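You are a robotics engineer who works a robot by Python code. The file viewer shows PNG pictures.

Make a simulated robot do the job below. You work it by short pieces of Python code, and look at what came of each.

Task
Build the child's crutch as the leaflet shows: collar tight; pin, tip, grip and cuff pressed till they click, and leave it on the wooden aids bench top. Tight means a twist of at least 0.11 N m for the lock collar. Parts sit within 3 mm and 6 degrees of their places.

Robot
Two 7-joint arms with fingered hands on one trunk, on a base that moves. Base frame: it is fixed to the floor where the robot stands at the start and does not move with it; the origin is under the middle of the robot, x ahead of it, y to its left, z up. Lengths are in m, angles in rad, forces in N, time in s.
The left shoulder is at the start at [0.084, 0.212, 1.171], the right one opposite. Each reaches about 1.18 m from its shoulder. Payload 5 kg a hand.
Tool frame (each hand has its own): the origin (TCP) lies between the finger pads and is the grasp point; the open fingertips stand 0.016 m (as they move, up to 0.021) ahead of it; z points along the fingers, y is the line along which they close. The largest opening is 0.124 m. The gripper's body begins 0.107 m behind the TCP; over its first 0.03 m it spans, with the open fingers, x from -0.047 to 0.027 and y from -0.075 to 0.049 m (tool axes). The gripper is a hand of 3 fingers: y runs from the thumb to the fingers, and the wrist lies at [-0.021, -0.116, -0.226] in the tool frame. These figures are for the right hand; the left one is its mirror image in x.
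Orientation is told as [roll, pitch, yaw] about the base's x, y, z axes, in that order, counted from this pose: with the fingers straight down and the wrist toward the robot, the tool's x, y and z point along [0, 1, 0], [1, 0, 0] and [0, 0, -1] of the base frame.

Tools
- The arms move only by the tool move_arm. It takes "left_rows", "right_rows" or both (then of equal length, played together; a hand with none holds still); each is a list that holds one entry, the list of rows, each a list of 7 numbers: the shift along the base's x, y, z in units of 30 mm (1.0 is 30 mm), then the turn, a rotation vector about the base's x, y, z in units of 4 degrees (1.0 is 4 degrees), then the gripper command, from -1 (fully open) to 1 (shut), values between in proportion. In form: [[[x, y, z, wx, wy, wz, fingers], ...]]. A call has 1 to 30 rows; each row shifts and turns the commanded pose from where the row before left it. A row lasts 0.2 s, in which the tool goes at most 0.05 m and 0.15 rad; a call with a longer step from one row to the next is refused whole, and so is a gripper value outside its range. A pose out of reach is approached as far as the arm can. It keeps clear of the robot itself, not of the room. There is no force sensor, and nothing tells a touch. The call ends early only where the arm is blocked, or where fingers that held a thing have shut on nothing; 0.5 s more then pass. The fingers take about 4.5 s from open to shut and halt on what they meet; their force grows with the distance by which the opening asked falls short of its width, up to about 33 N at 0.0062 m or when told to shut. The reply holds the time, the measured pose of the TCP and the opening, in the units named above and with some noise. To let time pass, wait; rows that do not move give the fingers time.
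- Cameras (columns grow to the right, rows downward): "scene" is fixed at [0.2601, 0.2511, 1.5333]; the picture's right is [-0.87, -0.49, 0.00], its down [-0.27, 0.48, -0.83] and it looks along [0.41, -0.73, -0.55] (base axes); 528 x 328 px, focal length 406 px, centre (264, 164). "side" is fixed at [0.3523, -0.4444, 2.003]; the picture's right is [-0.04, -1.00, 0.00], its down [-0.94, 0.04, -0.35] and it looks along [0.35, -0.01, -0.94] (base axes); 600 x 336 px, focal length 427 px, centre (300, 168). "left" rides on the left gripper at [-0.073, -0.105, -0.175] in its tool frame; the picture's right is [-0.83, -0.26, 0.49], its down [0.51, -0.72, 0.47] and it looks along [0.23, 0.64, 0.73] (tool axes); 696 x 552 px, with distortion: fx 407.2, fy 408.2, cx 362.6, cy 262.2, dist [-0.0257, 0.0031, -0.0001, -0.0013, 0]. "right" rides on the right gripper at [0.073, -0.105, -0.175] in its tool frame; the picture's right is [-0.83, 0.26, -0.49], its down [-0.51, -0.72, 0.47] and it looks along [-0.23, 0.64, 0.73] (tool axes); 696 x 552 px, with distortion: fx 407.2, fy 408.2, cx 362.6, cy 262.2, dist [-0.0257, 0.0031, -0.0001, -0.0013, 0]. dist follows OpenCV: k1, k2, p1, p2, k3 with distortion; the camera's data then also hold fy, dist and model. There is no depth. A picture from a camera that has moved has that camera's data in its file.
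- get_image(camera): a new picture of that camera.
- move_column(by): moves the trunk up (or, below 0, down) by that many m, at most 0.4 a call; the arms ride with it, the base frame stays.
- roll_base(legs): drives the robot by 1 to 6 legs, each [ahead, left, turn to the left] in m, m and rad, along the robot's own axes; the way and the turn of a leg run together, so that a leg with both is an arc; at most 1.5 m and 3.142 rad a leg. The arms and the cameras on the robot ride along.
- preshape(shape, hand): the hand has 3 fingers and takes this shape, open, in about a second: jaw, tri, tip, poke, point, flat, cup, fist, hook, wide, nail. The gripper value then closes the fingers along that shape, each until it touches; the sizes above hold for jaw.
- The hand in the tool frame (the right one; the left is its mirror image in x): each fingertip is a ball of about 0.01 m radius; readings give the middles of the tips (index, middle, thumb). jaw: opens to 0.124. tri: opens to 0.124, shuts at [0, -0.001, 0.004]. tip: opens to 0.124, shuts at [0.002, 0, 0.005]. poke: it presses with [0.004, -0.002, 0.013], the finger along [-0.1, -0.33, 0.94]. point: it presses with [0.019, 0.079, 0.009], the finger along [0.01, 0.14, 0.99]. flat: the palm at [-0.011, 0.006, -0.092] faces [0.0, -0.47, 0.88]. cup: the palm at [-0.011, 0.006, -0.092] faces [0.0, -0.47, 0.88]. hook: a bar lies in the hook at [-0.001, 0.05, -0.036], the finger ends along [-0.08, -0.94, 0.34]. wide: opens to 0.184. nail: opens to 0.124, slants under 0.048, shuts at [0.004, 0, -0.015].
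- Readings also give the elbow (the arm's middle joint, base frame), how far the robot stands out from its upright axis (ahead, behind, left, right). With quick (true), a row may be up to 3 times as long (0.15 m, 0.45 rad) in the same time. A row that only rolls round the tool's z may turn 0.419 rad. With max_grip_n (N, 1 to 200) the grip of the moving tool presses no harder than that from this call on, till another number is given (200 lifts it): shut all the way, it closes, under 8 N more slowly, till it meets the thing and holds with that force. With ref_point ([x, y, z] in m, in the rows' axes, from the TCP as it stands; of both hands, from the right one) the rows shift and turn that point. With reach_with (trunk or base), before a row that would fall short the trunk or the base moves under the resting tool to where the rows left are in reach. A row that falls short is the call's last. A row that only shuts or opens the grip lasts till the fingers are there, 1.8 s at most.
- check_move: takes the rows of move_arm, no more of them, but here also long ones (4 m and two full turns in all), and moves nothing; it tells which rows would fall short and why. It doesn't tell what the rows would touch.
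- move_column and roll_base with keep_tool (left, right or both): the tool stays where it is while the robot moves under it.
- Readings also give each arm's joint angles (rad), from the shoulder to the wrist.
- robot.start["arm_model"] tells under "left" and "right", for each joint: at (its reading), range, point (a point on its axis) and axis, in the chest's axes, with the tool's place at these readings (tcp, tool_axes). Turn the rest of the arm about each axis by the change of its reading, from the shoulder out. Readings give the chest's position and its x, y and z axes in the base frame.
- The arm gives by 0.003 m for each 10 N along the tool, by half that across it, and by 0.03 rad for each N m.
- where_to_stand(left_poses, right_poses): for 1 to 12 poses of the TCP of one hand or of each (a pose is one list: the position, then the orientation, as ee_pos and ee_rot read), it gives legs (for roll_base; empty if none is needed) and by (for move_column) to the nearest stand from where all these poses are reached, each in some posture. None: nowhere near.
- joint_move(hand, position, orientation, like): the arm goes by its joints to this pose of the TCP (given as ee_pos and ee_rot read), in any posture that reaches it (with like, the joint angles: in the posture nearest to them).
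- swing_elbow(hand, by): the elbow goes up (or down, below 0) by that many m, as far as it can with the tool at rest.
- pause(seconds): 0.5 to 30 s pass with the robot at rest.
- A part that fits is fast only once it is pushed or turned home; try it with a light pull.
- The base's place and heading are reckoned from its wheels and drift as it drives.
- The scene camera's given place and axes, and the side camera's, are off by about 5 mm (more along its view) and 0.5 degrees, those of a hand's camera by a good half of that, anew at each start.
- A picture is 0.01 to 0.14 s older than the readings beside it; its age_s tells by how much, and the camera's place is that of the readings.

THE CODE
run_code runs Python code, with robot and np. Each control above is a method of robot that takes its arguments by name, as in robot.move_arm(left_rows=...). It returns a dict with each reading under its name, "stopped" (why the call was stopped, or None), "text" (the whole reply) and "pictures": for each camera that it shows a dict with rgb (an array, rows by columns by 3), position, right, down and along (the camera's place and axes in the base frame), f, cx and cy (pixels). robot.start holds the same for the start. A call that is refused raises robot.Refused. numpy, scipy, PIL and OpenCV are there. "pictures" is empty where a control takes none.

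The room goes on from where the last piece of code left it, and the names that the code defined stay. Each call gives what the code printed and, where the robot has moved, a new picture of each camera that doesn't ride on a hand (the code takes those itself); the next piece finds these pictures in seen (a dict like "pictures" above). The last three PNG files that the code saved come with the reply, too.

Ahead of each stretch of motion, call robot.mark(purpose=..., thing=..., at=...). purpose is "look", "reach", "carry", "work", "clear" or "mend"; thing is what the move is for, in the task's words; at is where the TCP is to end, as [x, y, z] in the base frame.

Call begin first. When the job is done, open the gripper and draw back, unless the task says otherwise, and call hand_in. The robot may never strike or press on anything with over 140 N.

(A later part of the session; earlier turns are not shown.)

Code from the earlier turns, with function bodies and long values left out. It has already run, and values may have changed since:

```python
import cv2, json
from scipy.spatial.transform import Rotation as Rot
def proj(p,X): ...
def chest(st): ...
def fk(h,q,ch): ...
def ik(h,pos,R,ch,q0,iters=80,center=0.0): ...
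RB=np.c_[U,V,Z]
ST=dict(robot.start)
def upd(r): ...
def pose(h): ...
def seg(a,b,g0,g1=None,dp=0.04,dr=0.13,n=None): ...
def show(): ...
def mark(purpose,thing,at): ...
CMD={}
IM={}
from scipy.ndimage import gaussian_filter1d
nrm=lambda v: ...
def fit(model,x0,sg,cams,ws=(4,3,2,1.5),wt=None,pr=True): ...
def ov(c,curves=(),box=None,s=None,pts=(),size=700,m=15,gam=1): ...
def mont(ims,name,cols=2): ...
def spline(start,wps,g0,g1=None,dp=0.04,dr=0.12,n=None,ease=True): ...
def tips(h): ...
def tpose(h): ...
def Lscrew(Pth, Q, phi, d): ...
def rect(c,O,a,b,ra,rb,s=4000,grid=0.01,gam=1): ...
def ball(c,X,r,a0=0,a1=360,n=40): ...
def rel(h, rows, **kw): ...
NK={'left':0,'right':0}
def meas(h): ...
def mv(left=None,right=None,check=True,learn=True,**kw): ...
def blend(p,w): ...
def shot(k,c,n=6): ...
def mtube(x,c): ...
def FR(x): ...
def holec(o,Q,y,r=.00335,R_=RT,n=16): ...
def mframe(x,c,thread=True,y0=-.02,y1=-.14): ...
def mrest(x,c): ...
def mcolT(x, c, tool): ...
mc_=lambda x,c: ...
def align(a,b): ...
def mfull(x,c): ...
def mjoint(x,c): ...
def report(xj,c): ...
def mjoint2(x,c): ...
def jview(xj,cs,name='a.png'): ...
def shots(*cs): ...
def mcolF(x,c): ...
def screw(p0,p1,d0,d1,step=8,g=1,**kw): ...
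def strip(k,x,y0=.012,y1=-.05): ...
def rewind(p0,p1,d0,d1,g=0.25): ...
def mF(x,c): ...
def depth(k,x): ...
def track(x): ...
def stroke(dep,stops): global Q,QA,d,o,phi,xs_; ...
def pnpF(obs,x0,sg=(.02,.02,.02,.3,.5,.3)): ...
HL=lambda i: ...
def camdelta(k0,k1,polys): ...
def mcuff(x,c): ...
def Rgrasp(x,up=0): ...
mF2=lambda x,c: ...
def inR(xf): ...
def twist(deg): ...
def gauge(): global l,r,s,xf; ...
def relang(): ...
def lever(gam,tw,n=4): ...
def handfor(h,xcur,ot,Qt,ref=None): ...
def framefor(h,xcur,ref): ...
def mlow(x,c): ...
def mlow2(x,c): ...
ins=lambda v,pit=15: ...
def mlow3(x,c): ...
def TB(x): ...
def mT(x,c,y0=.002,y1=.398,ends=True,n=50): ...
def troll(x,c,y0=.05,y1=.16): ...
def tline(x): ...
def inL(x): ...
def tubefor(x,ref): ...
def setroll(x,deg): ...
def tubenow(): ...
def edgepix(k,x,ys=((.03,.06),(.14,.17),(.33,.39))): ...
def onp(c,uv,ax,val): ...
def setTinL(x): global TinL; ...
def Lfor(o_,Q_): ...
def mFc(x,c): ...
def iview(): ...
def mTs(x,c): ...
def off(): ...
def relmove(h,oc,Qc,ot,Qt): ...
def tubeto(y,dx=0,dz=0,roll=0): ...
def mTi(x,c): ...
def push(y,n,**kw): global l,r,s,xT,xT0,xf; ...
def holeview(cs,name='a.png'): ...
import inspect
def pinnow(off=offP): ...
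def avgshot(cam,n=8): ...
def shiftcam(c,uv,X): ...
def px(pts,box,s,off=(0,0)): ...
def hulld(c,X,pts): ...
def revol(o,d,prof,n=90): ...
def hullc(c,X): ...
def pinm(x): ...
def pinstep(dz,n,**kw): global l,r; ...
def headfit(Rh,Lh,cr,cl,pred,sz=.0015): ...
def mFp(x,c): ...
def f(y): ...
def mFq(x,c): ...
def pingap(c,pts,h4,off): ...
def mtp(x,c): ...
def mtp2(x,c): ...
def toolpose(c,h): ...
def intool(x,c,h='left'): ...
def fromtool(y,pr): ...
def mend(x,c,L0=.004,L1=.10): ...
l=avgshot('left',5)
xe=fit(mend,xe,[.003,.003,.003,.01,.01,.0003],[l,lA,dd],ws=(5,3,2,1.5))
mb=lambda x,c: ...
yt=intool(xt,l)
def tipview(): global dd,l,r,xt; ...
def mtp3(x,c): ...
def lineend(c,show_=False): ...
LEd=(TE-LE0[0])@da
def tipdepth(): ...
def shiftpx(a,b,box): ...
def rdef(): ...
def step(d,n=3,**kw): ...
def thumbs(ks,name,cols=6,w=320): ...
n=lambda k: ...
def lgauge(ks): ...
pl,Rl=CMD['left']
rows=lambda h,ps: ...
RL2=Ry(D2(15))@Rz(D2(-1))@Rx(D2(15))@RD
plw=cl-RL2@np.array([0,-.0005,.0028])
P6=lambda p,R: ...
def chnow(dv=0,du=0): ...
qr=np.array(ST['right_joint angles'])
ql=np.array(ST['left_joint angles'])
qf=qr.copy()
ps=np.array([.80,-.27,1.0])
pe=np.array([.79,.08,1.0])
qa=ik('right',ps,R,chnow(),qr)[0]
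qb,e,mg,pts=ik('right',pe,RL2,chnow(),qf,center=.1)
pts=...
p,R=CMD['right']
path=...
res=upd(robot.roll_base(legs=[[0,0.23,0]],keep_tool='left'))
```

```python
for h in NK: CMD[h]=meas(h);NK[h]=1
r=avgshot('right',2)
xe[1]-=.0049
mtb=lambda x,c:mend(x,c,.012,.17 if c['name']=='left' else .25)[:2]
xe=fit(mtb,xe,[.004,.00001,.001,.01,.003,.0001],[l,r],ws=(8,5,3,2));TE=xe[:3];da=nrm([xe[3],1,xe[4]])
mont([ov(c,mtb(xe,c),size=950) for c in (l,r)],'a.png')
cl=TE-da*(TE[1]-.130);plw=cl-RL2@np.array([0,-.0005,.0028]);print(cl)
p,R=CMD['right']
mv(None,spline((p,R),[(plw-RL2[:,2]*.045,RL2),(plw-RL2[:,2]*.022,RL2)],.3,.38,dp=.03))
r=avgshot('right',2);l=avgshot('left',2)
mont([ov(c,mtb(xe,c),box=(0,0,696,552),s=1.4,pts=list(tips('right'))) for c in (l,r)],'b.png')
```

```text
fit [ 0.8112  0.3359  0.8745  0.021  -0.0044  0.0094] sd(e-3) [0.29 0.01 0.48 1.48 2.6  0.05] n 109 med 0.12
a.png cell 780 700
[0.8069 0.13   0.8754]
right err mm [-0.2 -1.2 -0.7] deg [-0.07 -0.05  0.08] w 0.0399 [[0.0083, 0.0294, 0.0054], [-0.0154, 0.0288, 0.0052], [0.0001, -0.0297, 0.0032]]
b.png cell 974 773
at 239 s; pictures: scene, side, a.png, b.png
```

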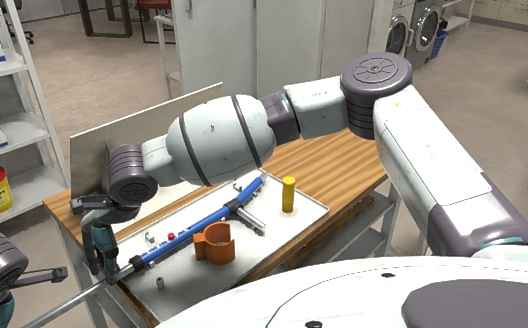

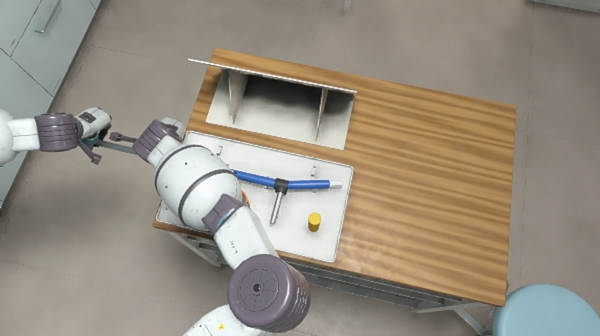

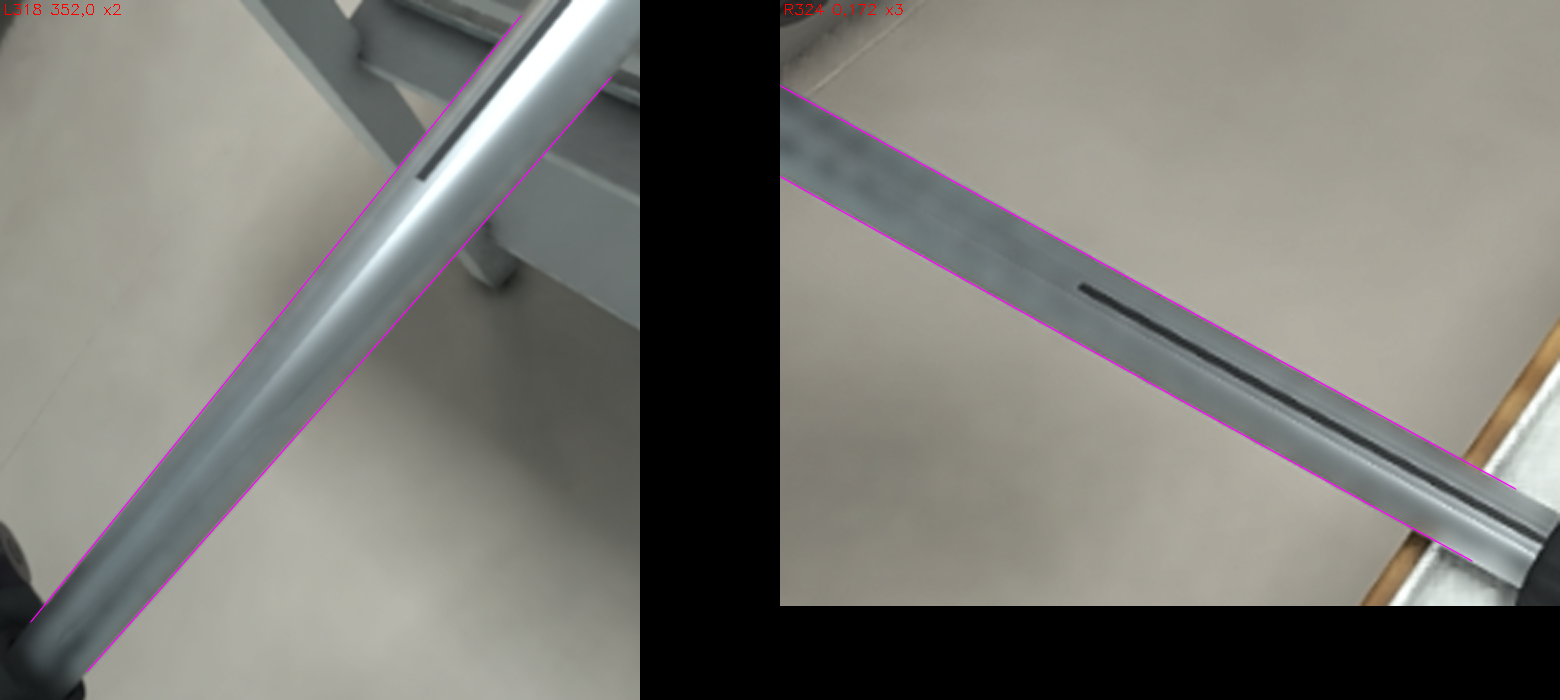

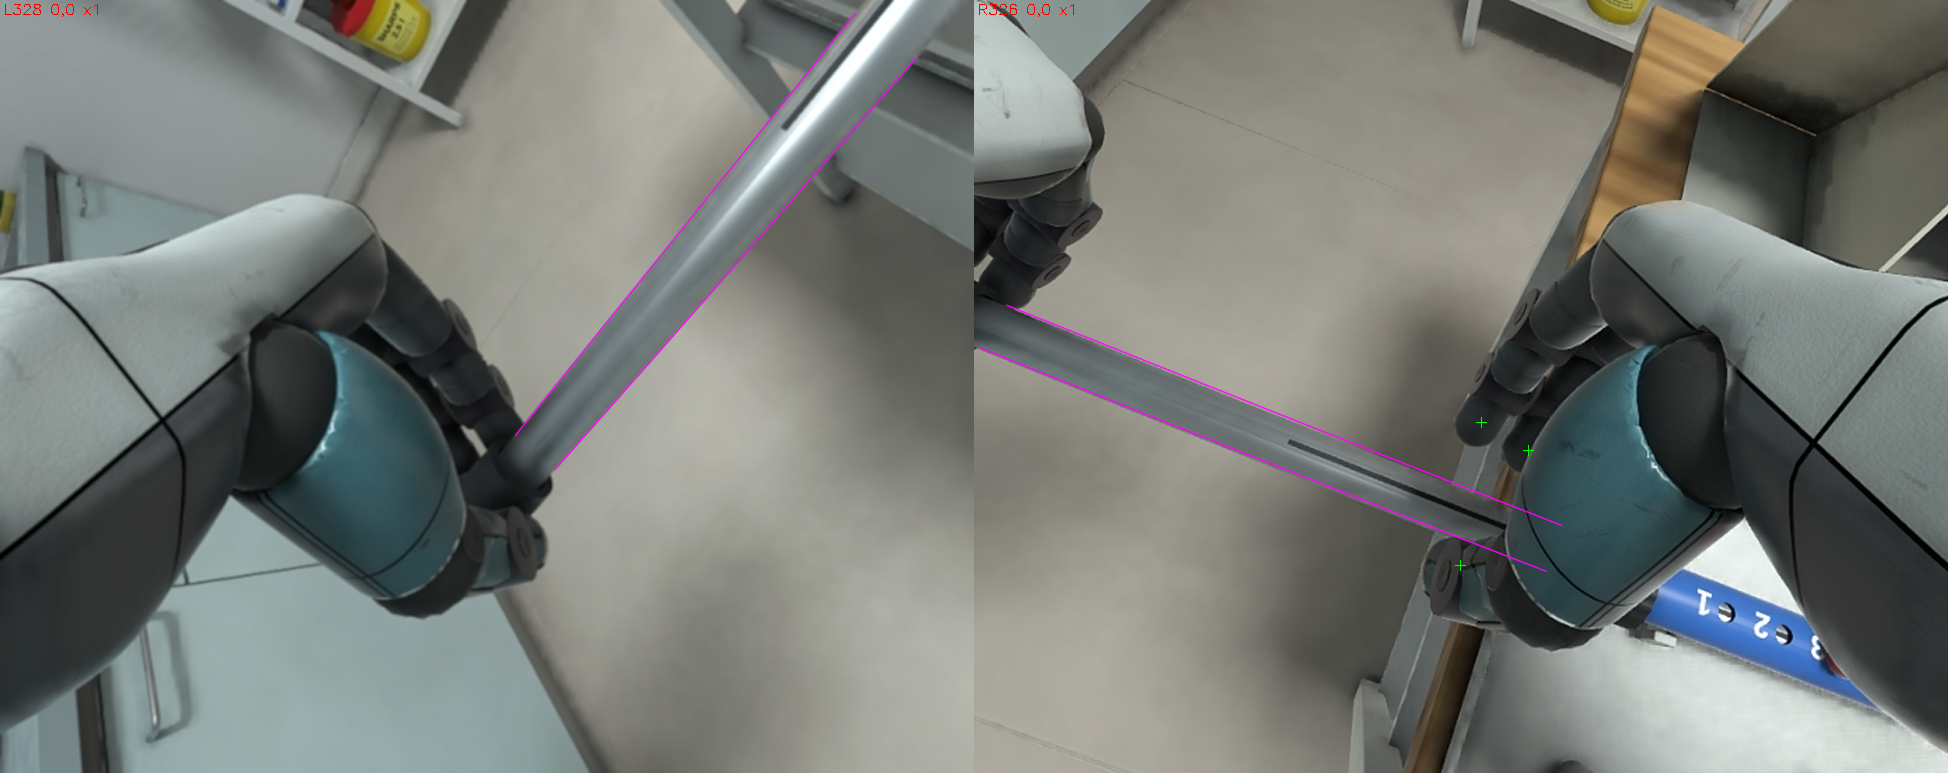

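```python
mv(None,seg(CMD['right'],(plw,RL2),.38,.48,n=3))
mv(None,[CMD['right']+(1,)],learn=False,max_grip_n=16)
mark('work','tip',CMD['left'][0]-da*.027)
p,R=CMD['left']
mv(seg((p,R),(p-da*.006,R),1,n=3),[CMD['right']+(1,)],learn=False,max_grip_n=30)
l=avgshot('left',3);r=avgshot('right',3);rT0=r;lT1=l
print(tips('right'),lineend(l),lineend(r))
mont([ov(c,mtb(xe,c),box=(0,0,696,552),s=1.4,pts=list(tips('right'))) for c in (l,r)],'b.png')
```

```text
right err mm [ 0.1 -0.5 -0.2] deg [-0.1  -0.08  0.16] w 0.0324 [[0.0085, 0.0265, 0.0048], [-0.0149, 0.0262, 0.0052], [0.0004, -0.026, 0.0041]]
right err mm [-1.1 -0.1 -1.3] deg [-0.08 -0.04  0.04] w 0.0137 [[0.0095, 0.016, 0.0037], [-0.0157, 0.0153, 0.0034], [-0.0001, -0.0168, 0.0026]]
left err mm [ 1.2 -0.5  0.9] deg [ 0.01 -0.02 -0.01] w 0.0213 [[-0.008, 0.0192, 0.0051], [0.0161, 0.021, 0.0053], [-0.0003, -0.0235, 0.0038]]
right err mm [-1.2 -0.5 -1.3] deg [-0.07 -0.05  0.08] w 0.0118 [[0.0085, 0.0162, 0.004], [-0.0151, 0.0138, 0.0045], [0.0005, -0.0157, 0.0032]]
[array([0.8228, 0.1384, 0.8694]), array([0.8185, 0.1158, 0.8638]), array([0.7915, 0.1309, 0.8764])] (array([0.8099, 0.1955, 0.8756]), np.float64(-1.0)) (array([0.8078, 0.1975, 0.8754]), np.float64(-2.0))
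b.png cell 974 773
at 242 s; pictures: scene, side, b.png
```

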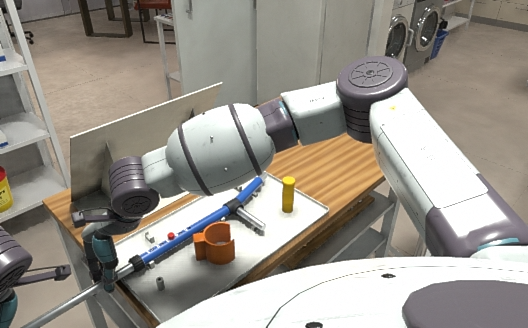

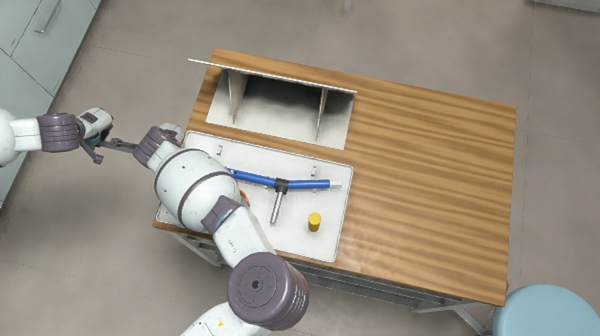

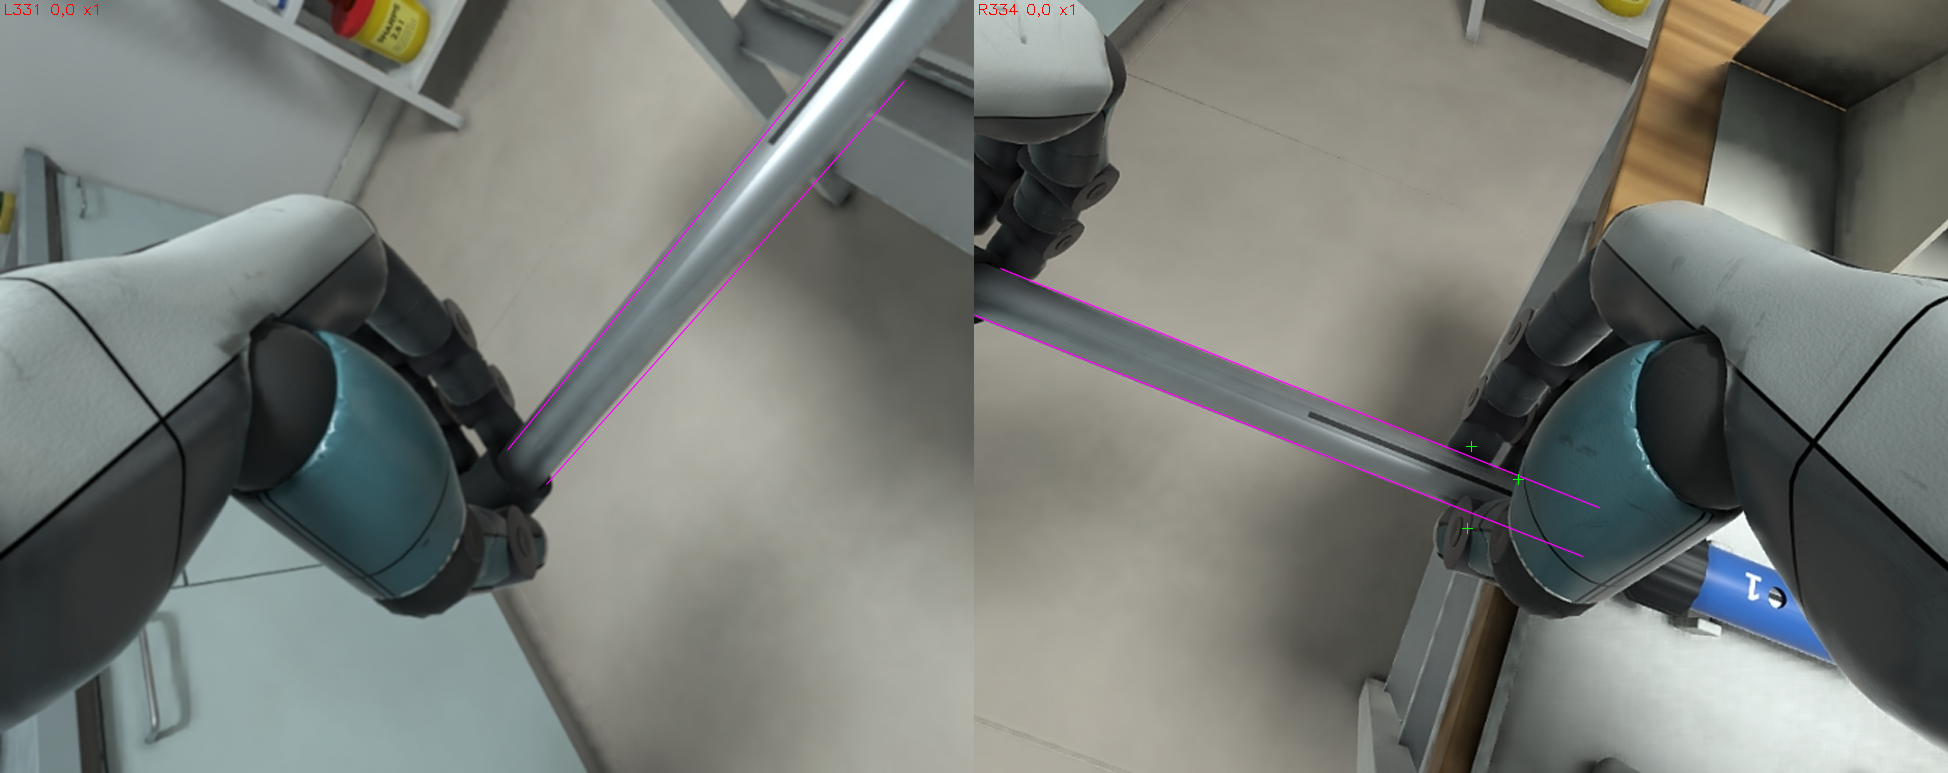

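```python
PR2=[([(440,140),(490,0),(696,0),(696,150),(640,180),(480,135)],.85),([(335,552),(355,430),(400,450),(640,500),(660,552)],.852)]
def step2(d,n=3,**kw):
    global l,r
    p,R=CMD['left']
    mv(seg((p,R),(p+da*d,R),1,n=n),None,learn=False,**kw)
    rep2()
def rep2():
    global l,r
    l=avgshot('left',2);r=avgshot('right',2)
    e=lineend2(l);m=fromtool(yt,toolpose(l,'left'))[:3]
    print('depth if no slip in left',LEd-(m-e)@da,'line v',e[1],'| tip px shift',shiftpx(lT1,l,(372,338,400,364)).round(1),'| tube px in right',shiftpx(rT0,r,(225,285,262,308)).round(1),'| right defl',camdelta(rT0['key'],r['key'],PR2)[0])
    mont([ov(l,box=(280,200,500,420),s=4,gam=.6),cv2.resize(r['rgb'],None,fx=1.4,fy=1.4)],'b.png')
def lineend2(c):
    m=(TE-toolpose(c,'left')[0])@da
    x=fit(lambda x,c:mend(x,c,m+.03,.2)[:2],xe,[.004,.00001,.002,.01,.003,.0001],[c],ws=(8,5,3,2),pr=False)
    o=x[:3];d=nrm([x[3],1,x[4]]);s_=np.arange(.12,.18,.0001);best=None
    for a in np.radians(np.arange(-15,15,1.)):
        X=o-s_[:,None]*d+.0096*np.array([np.sin(a),0,np.cos(a)]);uv=(proj(c,X)-.5).astype(np.float32)
        g=np.log(cv2.remap(c['rgb'].mean(2).astype(np.float32),uv[None,:,0],uv[None,:,1],cv2.INTER_CUBIC,borderMode=cv2.BORDER_REPLICATE)[0]+60)
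        gd=gaussian_filter1d(g,6,order=1);i=gd.argmin()
        if best is None or gd[i]<best[0]: best=(gd[i],(o-s_[i]*d))
    return best[1]
rep2();step2(-.009,4)
```

```text
depth if no slip in left 0.010085337301129066 line v 0.19552077298278775 | tip px shift [ 0. -0.] | tube px in right [0. 0.] | right defl [-0.01  0.01  0.01 -0.07  0.01 -0.  ]
b.png cell 974 880
left err mm [ 0.9 -0.2 -0.4] deg [ 0.14  0.01 -0.1 ] w 0.0214 [[-0.008, 0.0192, 0.0051], [0.0161, 0.021, 0.0053], [0.0007, -0.0226, 0.0035]]
depth if no slip in left 0.016497064947361154 line v 0.19431976776941254 | tip px shift [-0.7  0.4] | tube px in right [0.4 0.6] | right defl [-0.   -0.98  0.2   0.54  0.39 -1.77]
b.png cell 974 880
at 243 s; pictures: scene, side, b.png
```

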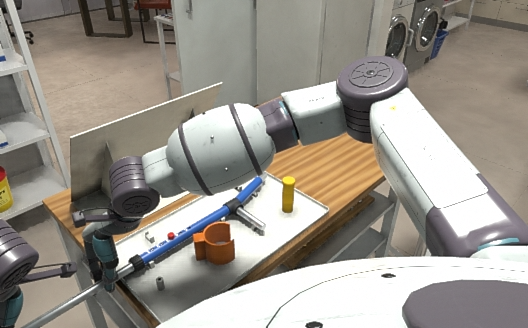

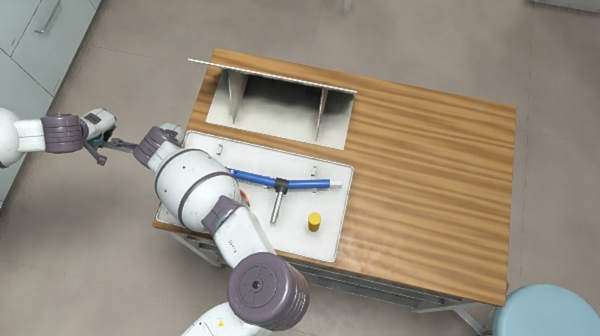

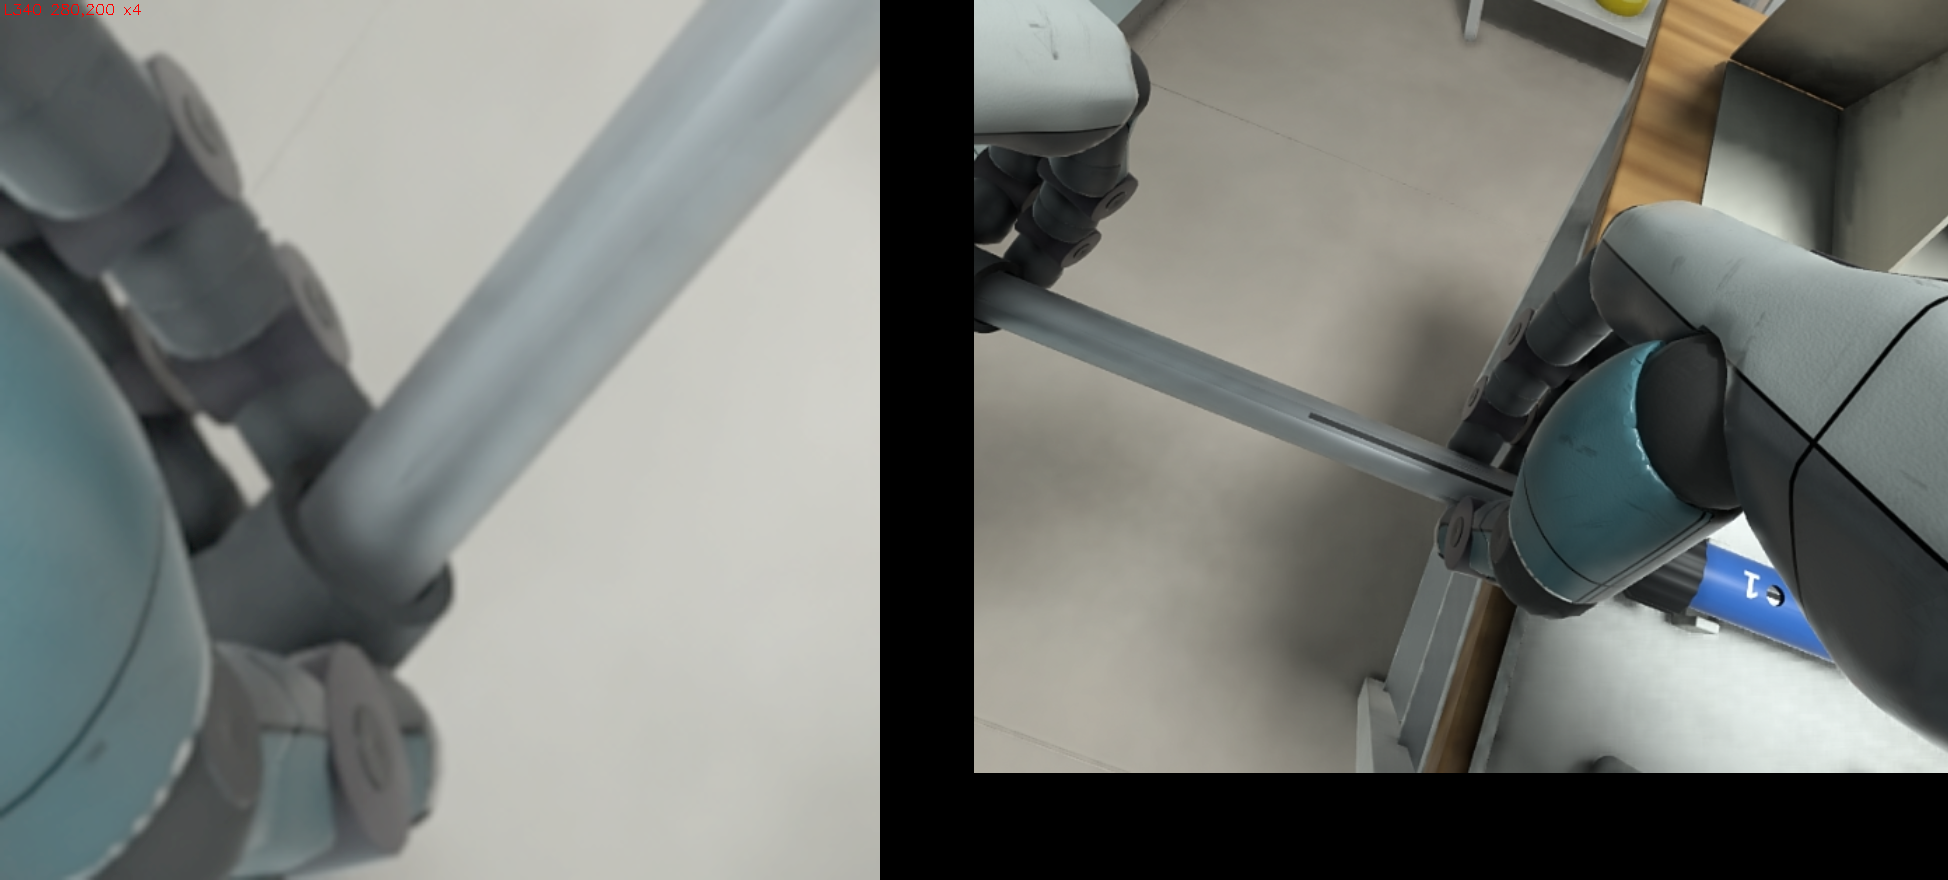

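```python
step2(-.013,5)
```

```text
left err mm [ 0.3  4.6 -1.3] deg [0.29 0.   0.13] w 0.0207 [[-0.0073, 0.0186, 0.006], [0.0161, 0.021, 0.0053], [0.0023, -0.0233, 0.0029]]
depth if no slip in left 0.021356470933589583 line v 0.18971383469325334 | tip px shift [-2.6  1.6] | tube px in right [2.4 1.8] | right defl [-2.77 -2.43  1.51 19.99 -1.57 23.53]
b.png cell 974 880
at 245 s; pictures: scene, side, b.png
```

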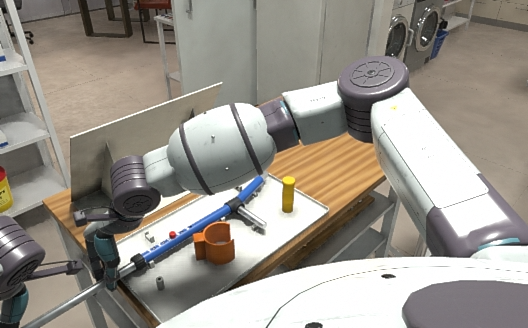

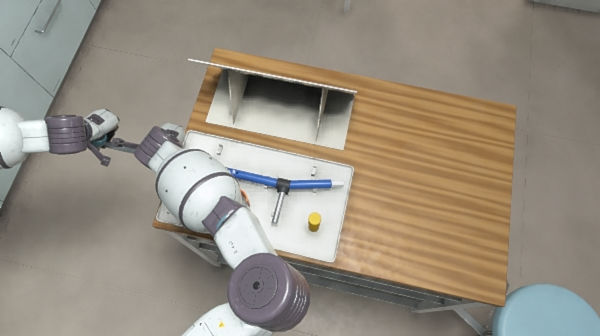

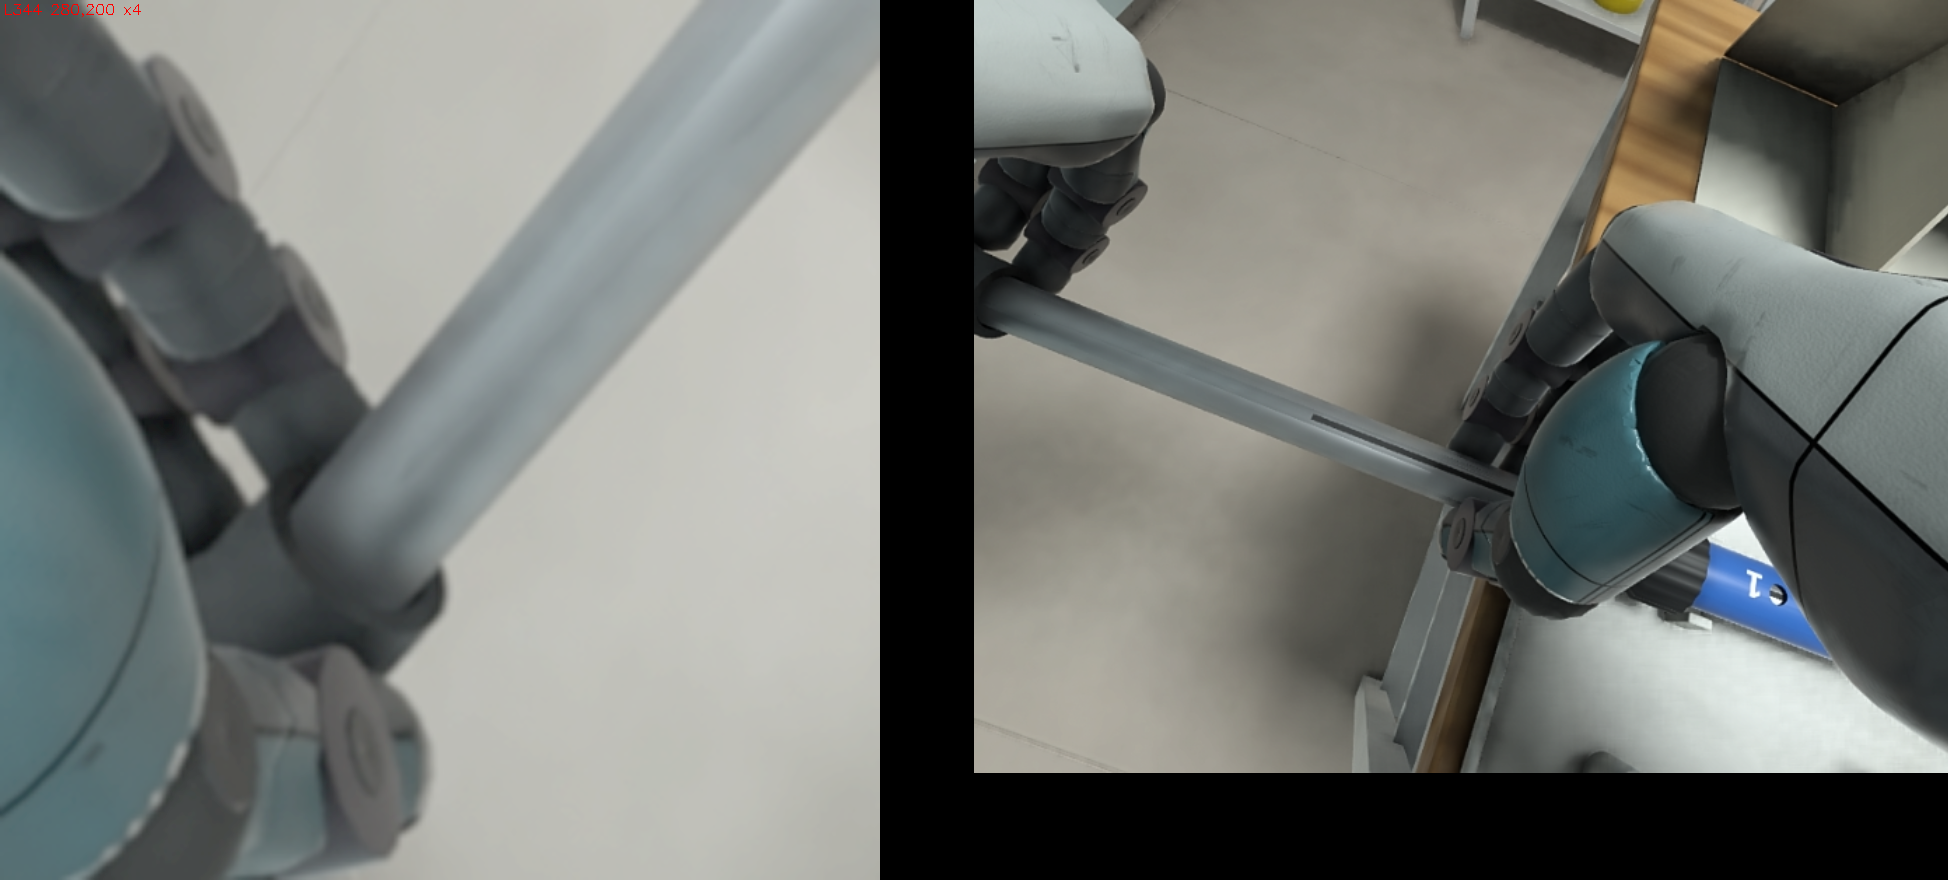

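```python
def rdefl(): print('right err',((meas('right')[0]-CMD['right'][0])*1000).round(1),'bg px',shiftpx(rT0,r,(525,30,640,100)).round(2),ST['right_gripper_width'])
rdefl()
p,R=CMD['left']
mv([(p,R,1)]+seg((p,R),(p-da*.004,R),1,n=3),[CMD['right']+(1,)],learn=False,max_grip_n=200)
rep2();rdefl()
```

```text
right err [-0.2 -5.7 -1.5] bg px [-6.08 -2.93] 0.0117
left err mm [ 1.4  3.2 -0.2] deg [ 0.27 -0.03 -0.1 ] w 0.0199 [[-0.0058, 0.0185, 0.0046], [0.0163, 0.0198, 0.004], [0.0023, -0.0233, 0.0029]]
right err mm [ 0.1 -5.7 -1.6] deg [-0.2  -0.05 -0.26] w 0.0113 [[0.0064, 0.0161, 0.0041], [-0.0155, 0.0141, 0.0049], [-0.0021, -0.0156, 0.0029]]
depth if no slip in left 0.026009238544329016 line v 0.18951905862683133 | tip px shift [-3.3  1.4] | tube px in right [4.9 2.7] | right defl [-2.25  0.45  3.89  3.65  6.62  4.68]
b.png cell 974 880
right err [ 0.1 -5.7 -1.6] bg px [-6.19 -2.69] 0.0113
at 246 s; pictures: scene, side, b.png
```

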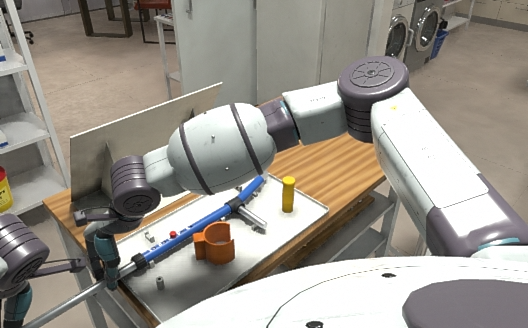

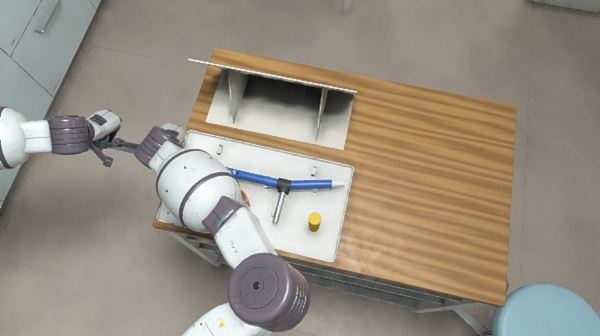

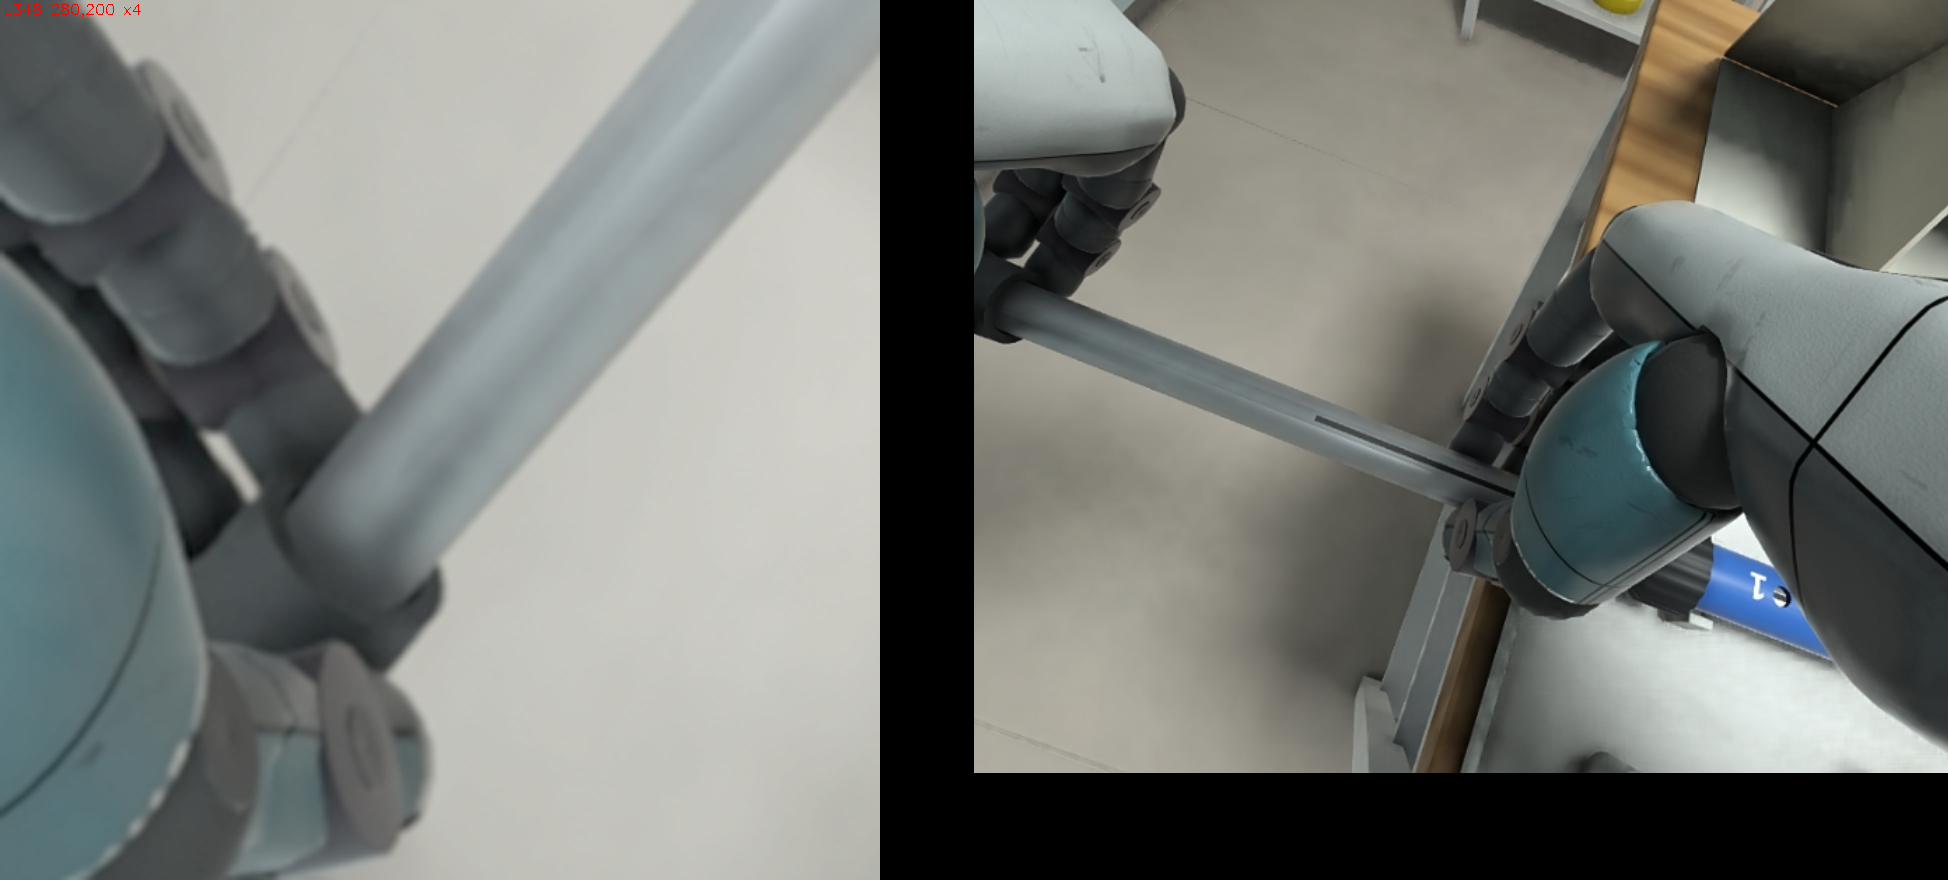

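```python
step2(-.006,3);rdefl()
```

```text
left err mm [ 0.6  4.6 -1. ] deg [ 0.31  0.   -0.01] w 0.0199 [[-0.0058, 0.0185, 0.0046], [0.0163, 0.0198, 0.004], [0.0023, -0.0233, 0.0029]]
depth if no slip in left 0.029477338639340336 line v 0.18931504372013347 | tip px shift [-3.4  1.5] | tube px in right [4.8 2.5] | right defl [ 0.13 -3.54  0.8  -3.64  2.54 -6.42]
b.png cell 974 880
right err [ 0.2 -5.6 -1.7] bg px [-5.77 -2.54] 0.0113
at 247 s; pictures: scene, side, b.png
```

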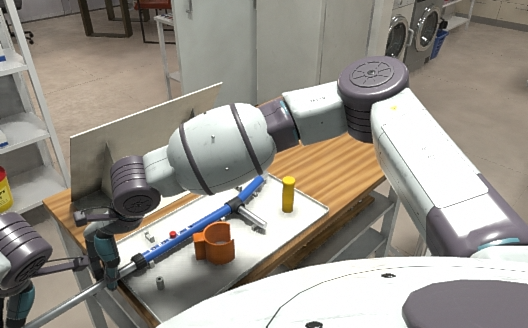

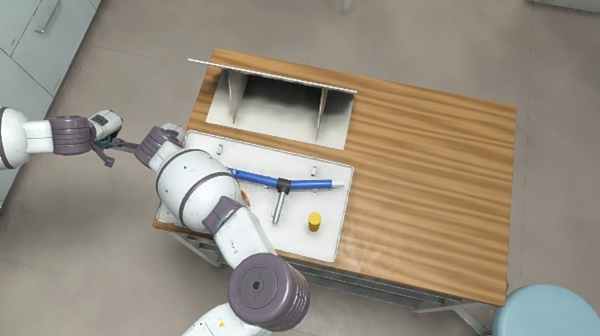

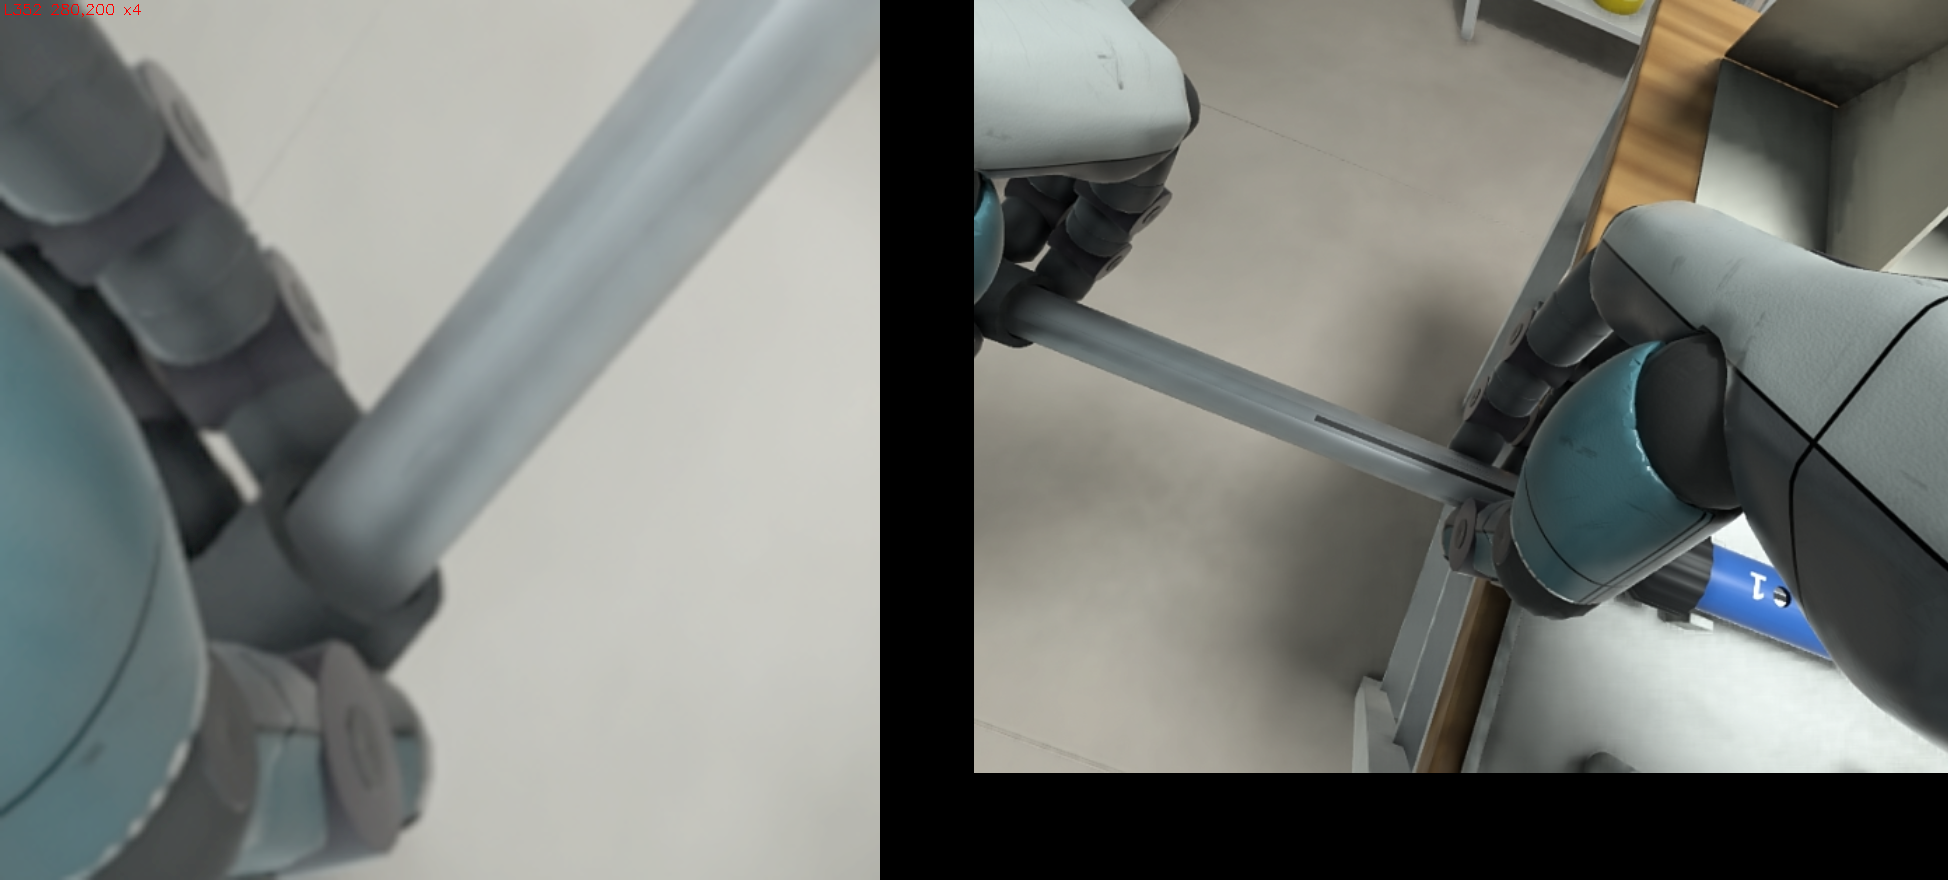

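```python
rprev=r
def tiprel(): print('tip in right px',shiftpx(rprev,r,(14,226,48,256)).round(2),'line',shiftpx(rprev,r,(228,287,265,310)).round(2))
step2(-.004,3);rdefl();tiprel()
```

```text
left err mm [-0.1  5.6  0.1] deg [0.44 0.03 0.2 ] w 0.0199 [[-0.0058, 0.0185, 0.0046], [0.0151, 0.0197, 0.004], [0.0037, -0.022, 0.0027]]
depth if no slip in left 0.031240931940261396 line v 0.18762084196285608 | tip px shift [-5.2  2.4] | tube px in right [5.4 2.1] | right defl [-1.88  0.5   3.44  0.73  5.78  2.48]
b.png cell 974 880
right err [-0.3 -6.  -1.4] bg px [-6.43 -2.52] 0.0112
tip in right px [ 0.6  -0.54] line [ 0.71 -0.42]
at 248 s; pictures: scene, side, b.png
```

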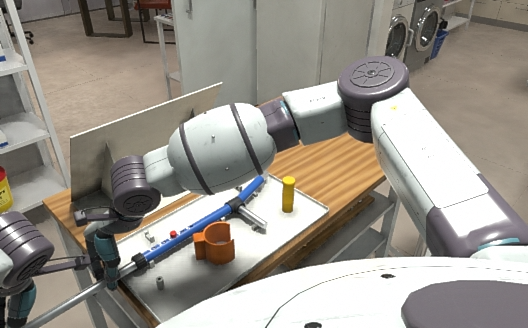

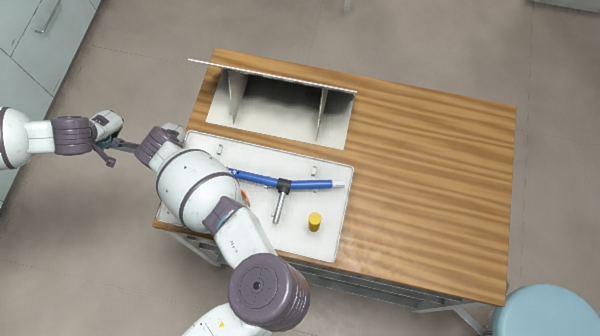

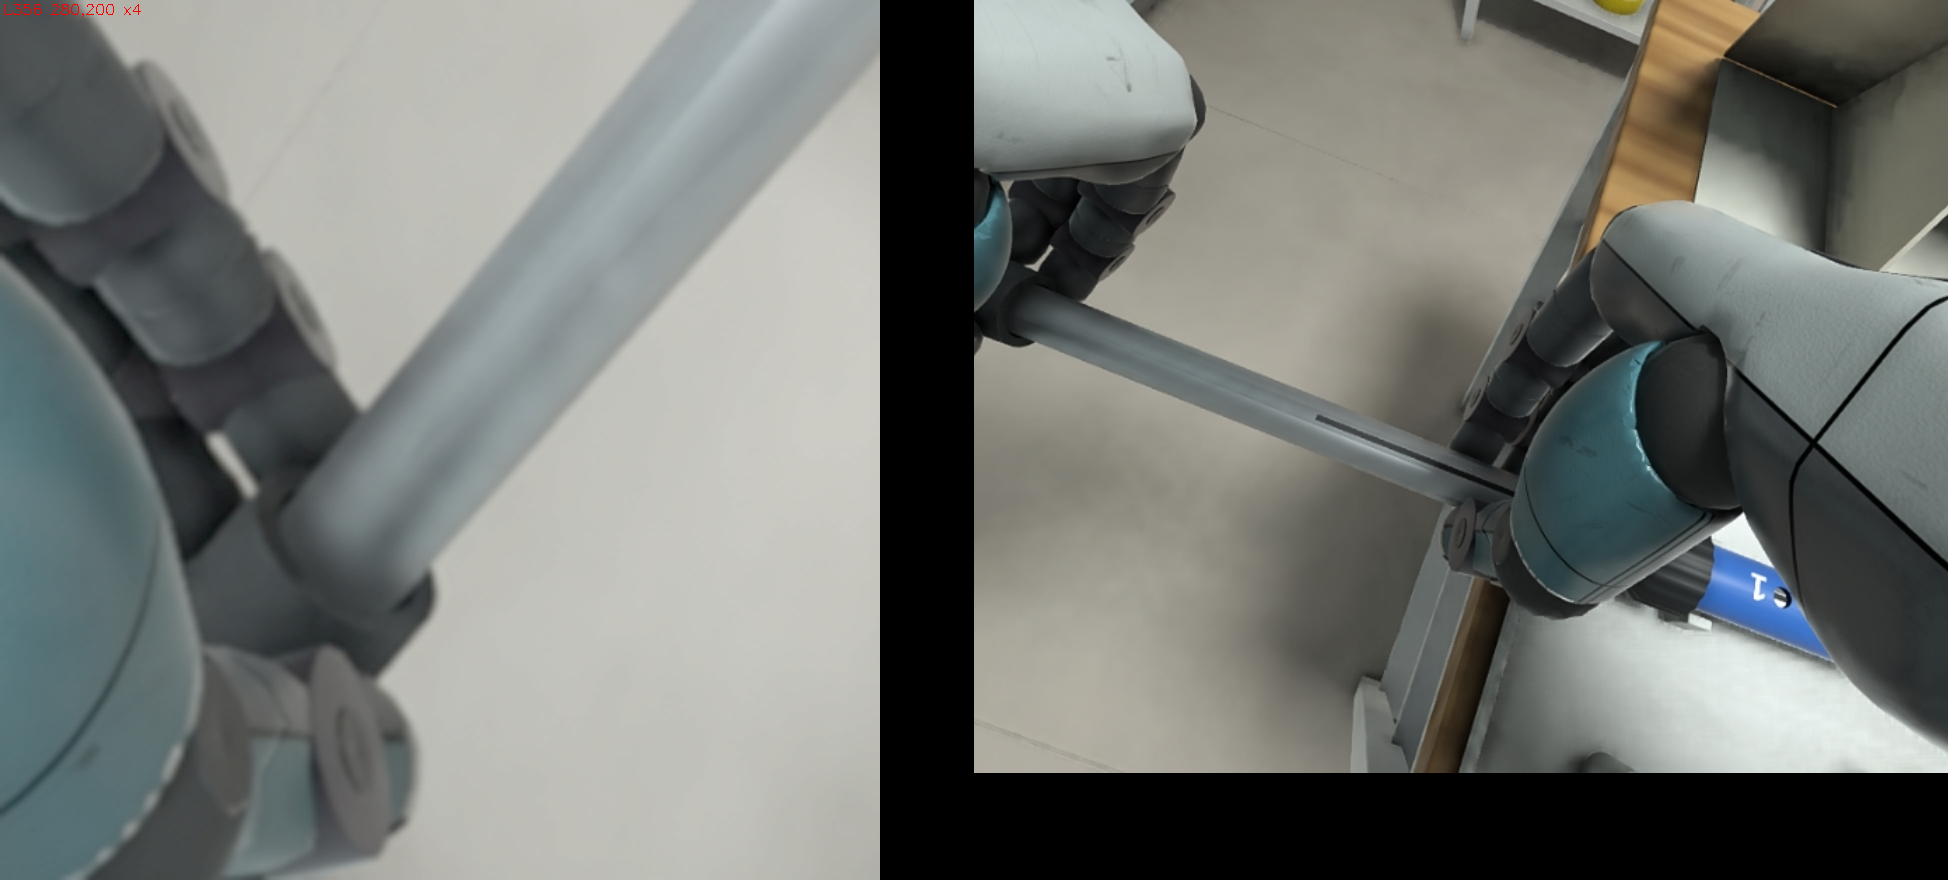

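```python
step2(.018,5);rdefl();tiprel()
```

```text
left err mm [ 0.9 -2.7  1.4] deg [ 0.02 -0.05 -0.21] w 0.0205 [[-0.0066, 0.0202, 0.0049], [0.0148, 0.0203, 0.004], [0.0017, -0.0232, 0.0032]]
depth if no slip in left 0.028878568609959174 line v 0.19533082494294776 | tip px shift [-2.4  0.1] | tube px in right [ 3.1 -0.5] | right defl [-0.22  1.98  0.17  1.13  0.82  0.24]
b.png cell 974 880
right err [ 0.   0.4 -1.8] bg px [2.45 0.58] 0.0106
tip in right px [ 1.1  -4.26] line [-1.73 -3.04]
at 249 s; pictures: scene, side, b.png
```

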